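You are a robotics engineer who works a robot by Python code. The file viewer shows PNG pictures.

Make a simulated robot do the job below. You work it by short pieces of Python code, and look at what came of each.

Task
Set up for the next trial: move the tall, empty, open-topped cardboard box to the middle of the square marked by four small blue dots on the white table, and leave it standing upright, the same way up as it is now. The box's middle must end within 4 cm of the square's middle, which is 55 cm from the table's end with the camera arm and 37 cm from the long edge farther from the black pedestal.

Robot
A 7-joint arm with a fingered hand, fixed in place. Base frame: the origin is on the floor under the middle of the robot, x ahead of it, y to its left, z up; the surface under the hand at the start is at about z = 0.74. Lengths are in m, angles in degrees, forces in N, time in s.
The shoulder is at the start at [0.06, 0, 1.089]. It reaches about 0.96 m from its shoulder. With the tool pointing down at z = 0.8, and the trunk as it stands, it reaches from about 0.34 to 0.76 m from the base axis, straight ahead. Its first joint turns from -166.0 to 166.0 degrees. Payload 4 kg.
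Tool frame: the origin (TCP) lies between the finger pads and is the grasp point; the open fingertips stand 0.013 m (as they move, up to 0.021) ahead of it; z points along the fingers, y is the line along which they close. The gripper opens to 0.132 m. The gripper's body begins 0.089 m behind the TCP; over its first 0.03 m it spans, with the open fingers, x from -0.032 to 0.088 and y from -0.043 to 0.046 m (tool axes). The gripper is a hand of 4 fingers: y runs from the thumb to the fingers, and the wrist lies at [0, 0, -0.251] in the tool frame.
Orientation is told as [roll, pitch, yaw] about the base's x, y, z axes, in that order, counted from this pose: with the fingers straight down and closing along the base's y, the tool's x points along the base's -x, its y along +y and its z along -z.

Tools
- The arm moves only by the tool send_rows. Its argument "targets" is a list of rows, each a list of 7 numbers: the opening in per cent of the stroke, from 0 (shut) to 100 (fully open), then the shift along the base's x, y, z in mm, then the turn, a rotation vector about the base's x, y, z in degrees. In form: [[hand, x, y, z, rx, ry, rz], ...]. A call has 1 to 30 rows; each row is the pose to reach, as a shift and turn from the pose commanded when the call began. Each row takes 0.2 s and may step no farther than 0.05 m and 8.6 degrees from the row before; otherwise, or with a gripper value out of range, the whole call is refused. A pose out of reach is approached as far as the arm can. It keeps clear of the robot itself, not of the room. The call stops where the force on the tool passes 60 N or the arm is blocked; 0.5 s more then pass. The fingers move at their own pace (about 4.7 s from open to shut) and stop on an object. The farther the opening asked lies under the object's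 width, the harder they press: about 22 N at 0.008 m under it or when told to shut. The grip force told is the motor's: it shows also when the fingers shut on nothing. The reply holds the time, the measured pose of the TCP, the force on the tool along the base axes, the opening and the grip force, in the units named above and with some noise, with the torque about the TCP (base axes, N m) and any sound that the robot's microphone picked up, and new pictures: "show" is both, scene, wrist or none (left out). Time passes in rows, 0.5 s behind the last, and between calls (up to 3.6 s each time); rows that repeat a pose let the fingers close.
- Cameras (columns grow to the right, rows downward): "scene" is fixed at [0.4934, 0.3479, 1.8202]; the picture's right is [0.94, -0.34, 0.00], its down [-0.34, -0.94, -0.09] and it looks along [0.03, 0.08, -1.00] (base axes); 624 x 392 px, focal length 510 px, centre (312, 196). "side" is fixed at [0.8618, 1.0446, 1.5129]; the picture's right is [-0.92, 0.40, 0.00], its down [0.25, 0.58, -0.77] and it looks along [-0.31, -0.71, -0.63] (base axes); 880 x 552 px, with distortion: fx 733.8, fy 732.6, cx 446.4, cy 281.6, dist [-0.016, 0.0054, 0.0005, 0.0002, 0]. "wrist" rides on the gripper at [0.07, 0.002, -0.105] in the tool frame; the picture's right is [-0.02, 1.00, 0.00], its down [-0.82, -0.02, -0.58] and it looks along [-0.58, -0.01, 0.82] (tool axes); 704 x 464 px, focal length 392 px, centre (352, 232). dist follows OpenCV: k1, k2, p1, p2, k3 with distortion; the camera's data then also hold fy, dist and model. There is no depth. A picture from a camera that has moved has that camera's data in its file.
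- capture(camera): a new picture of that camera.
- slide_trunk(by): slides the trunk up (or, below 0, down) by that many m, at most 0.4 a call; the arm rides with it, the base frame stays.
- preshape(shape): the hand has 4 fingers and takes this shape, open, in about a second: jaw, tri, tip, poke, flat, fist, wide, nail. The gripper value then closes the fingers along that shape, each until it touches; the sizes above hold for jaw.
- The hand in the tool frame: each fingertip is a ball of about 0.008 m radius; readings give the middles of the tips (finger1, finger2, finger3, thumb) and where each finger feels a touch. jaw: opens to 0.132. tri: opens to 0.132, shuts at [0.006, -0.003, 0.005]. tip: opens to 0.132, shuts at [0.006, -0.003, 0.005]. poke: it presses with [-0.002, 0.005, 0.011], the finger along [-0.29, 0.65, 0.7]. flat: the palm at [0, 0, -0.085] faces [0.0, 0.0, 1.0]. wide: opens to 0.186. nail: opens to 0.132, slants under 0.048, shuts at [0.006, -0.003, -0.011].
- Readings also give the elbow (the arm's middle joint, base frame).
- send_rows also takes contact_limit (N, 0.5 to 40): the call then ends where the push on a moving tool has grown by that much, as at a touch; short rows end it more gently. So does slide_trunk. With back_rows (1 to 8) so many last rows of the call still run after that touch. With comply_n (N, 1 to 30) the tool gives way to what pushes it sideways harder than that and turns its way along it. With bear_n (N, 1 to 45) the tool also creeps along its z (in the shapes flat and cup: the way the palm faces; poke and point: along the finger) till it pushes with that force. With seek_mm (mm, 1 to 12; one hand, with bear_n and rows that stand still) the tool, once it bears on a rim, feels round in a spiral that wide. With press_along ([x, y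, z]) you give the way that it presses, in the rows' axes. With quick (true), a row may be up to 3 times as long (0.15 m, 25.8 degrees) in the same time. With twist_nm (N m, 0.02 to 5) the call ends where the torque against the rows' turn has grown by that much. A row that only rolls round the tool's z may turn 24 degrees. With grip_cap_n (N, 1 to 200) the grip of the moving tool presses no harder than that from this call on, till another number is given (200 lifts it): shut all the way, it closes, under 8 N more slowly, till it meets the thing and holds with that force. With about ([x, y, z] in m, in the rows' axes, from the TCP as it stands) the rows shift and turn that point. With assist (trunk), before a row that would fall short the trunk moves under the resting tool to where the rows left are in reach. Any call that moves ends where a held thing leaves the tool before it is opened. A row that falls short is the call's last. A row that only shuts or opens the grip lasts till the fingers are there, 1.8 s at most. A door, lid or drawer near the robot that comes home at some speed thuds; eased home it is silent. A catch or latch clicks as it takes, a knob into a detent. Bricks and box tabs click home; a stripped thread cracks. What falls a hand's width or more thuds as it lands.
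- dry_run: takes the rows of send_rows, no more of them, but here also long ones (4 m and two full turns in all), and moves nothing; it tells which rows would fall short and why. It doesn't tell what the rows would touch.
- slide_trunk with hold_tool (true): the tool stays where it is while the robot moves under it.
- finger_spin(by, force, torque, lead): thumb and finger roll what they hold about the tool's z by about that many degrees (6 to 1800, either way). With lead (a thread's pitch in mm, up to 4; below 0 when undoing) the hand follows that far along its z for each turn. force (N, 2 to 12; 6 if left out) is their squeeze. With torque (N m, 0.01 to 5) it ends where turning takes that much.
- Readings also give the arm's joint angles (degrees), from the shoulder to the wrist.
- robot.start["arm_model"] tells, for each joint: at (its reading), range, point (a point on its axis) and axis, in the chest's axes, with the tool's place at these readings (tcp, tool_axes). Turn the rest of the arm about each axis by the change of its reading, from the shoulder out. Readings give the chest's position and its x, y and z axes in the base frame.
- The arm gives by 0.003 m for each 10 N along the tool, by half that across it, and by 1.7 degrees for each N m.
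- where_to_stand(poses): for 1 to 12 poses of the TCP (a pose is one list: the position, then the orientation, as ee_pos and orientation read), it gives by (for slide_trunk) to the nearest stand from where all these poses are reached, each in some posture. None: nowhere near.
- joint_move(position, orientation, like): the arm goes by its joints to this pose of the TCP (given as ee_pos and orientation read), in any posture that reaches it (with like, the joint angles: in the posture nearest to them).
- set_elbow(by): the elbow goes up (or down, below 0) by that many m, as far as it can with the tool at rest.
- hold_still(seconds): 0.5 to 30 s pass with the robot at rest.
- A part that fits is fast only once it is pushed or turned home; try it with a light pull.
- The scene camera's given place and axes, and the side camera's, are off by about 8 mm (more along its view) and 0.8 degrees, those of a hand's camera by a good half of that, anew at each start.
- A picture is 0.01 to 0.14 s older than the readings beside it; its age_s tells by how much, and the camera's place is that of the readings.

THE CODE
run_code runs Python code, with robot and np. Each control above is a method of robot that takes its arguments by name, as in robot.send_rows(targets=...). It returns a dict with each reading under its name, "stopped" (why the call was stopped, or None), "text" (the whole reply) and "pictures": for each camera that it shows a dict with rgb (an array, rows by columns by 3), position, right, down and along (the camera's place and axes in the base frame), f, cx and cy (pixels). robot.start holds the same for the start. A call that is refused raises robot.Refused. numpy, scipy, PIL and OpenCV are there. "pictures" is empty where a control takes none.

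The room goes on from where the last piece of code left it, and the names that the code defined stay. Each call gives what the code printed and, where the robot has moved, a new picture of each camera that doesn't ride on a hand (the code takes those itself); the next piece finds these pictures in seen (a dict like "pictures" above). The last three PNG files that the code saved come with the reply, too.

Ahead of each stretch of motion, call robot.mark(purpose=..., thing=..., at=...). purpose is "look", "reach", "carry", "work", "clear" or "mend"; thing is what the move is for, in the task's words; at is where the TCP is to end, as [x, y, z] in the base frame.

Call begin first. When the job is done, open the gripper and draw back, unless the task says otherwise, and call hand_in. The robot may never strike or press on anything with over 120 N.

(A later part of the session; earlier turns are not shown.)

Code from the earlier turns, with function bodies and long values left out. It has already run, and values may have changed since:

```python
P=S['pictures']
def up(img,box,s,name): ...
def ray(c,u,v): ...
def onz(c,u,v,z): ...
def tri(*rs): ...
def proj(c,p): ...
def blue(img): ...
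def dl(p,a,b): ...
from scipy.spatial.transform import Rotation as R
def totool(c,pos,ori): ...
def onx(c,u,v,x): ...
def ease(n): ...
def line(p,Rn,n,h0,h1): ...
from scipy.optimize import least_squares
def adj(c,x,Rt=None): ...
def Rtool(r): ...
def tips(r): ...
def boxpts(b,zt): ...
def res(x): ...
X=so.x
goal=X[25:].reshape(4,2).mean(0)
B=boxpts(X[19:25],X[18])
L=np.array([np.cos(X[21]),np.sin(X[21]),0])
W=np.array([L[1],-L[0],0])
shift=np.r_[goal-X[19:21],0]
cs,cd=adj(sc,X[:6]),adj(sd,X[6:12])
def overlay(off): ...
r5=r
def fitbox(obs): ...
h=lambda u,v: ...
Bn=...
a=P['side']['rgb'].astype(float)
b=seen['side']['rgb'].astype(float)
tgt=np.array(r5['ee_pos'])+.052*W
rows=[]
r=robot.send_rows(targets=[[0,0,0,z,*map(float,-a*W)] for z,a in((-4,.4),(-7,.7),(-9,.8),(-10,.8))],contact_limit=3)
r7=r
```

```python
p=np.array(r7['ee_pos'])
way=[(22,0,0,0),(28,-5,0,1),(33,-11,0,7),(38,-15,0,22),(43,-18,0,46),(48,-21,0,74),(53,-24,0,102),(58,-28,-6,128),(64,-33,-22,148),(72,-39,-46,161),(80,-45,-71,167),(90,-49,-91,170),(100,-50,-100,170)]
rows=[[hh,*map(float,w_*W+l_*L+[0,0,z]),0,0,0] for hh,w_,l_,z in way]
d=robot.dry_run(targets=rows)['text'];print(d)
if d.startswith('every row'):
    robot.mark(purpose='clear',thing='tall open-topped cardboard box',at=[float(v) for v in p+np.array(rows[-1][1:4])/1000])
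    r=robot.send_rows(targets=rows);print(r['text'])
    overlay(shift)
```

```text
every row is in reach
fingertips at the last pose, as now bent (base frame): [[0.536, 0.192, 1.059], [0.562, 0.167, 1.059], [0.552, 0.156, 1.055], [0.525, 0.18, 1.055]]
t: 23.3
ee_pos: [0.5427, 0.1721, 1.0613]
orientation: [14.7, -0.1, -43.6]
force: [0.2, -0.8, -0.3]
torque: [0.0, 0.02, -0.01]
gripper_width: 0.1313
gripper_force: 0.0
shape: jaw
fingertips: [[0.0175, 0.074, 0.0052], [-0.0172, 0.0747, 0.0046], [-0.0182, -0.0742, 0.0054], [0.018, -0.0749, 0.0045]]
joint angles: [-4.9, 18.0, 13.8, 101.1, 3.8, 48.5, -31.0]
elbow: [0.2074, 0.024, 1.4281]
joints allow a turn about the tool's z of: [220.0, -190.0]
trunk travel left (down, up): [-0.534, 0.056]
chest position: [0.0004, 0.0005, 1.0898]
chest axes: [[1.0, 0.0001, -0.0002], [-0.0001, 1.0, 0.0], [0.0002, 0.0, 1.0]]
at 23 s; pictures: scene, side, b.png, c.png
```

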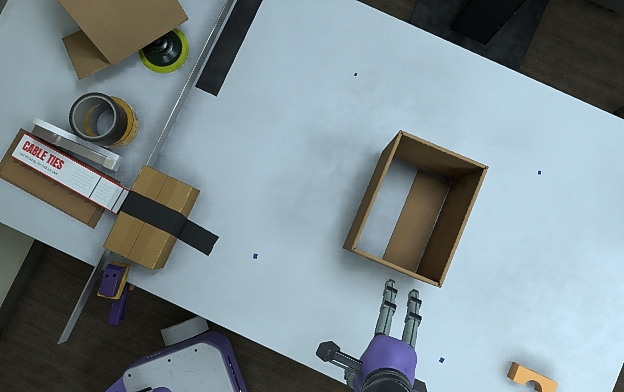

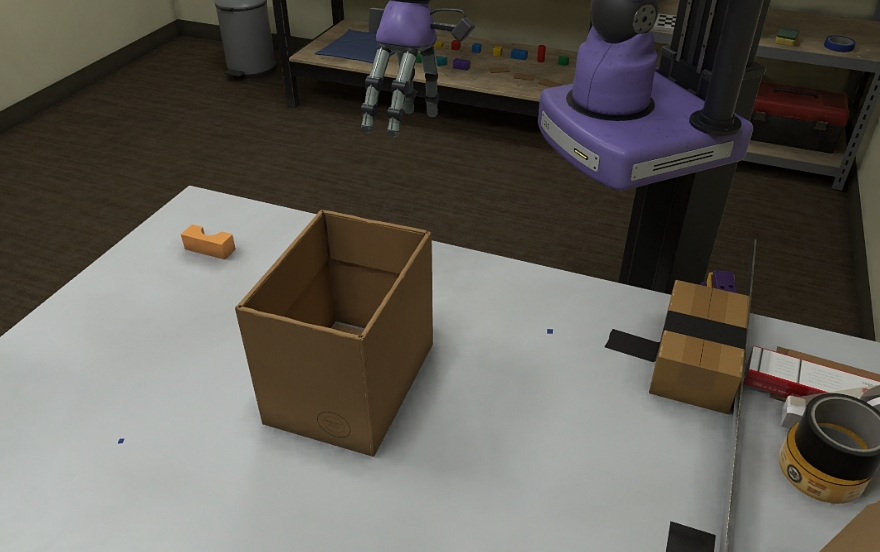

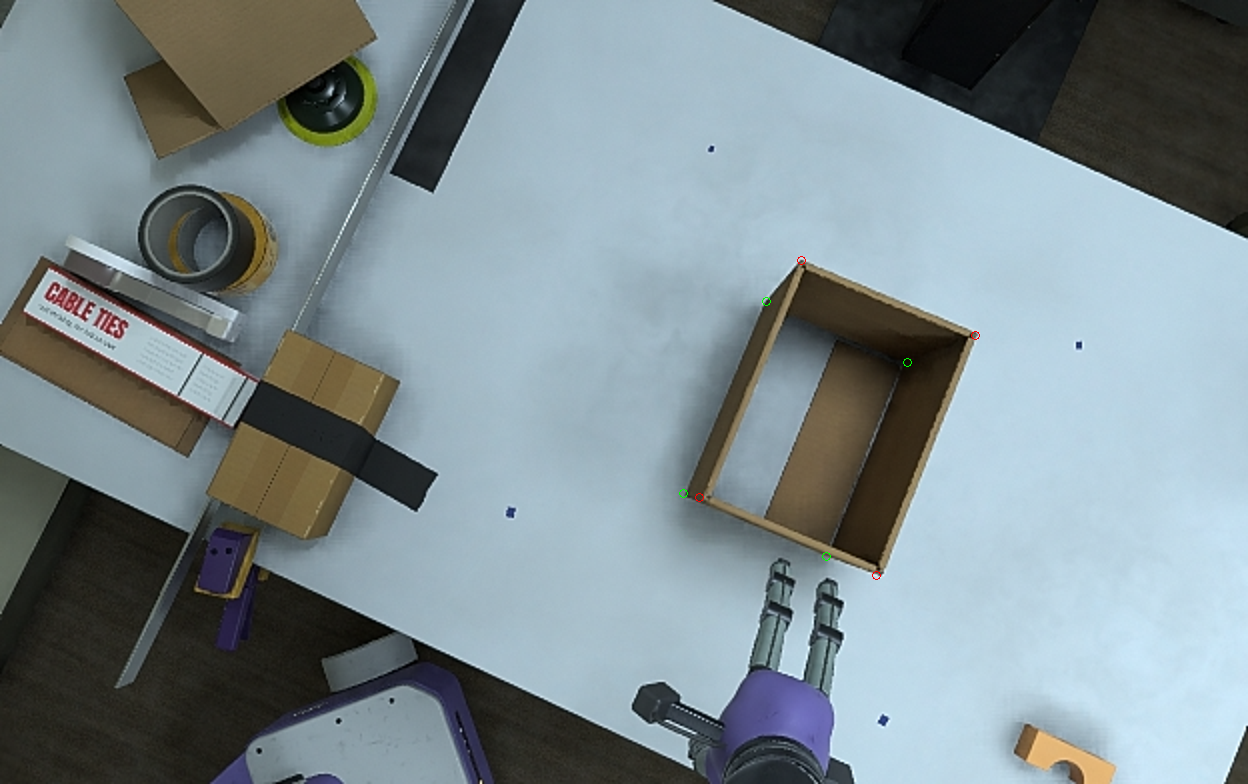

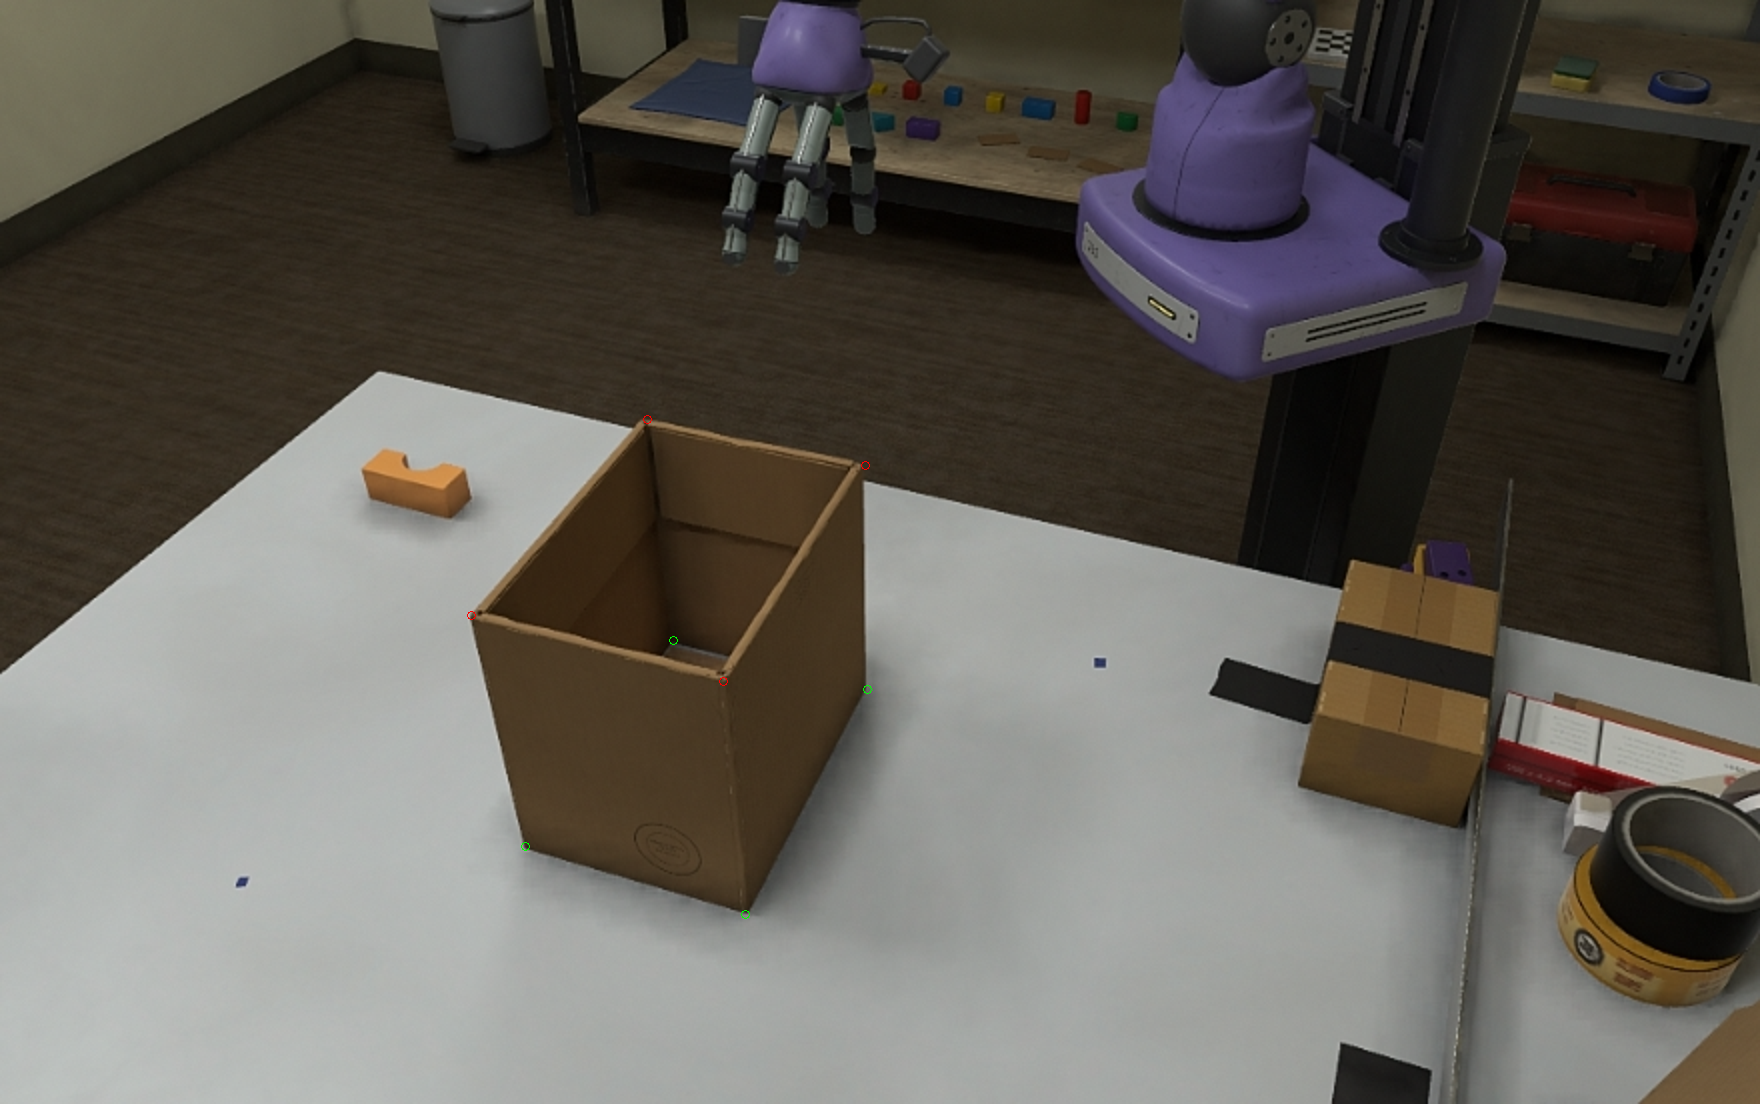

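```python
Bn=fitbox([(cs,'A',h(801,260)),(cs,'B',h(976,334)),(cs,'C',h(881,576)),(cs,'D',h(702,500)),(cd,'B',h(471,616)),(cd,'A',h(724,679)),(cd,'C',h(644,420)),(cd,'D',h(862,463)),(cd,'Bb',h(526,847)),(cd,'Ab',h(746,912)),(cd,'Db',h(866,688))])
m=np.mean([Bn[k] for k in('Ab','Bb','Cb','Db')],0);z=X[18]
print('from end',dl(m,onz(cd,190,186,z),onz(cd,0,336,z))[0],'from long edge',dl(m,onz(cs,0,222.5,z),onz(cs,362,392,z))[0])
```

```text
rms 0.2886835468009538 mid [0.6876 0.3262 0.8465] to goal L,W -0.00014304214111665448 -0.0009108690321840227 rot about L,W,z [0.1609 0.0398 0.6697]
{'Ab': np.float64(0.743), 'A': np.float64(0.9507), 'Bb': np.float64(0.7425), 'B': np.float64(0.9503), 'Cb': np.float64(0.7423), 'C': np.float64(0.9501), 'Db': np.float64(0.7428), 'D': np.float64(0.9506)}
from end 0.5491878008148611 from long edge 0.36617427319085755
at 23 s; pictures: none, as the robot has not moved
```

Request:
hand_in()

```text
Handed in.
```

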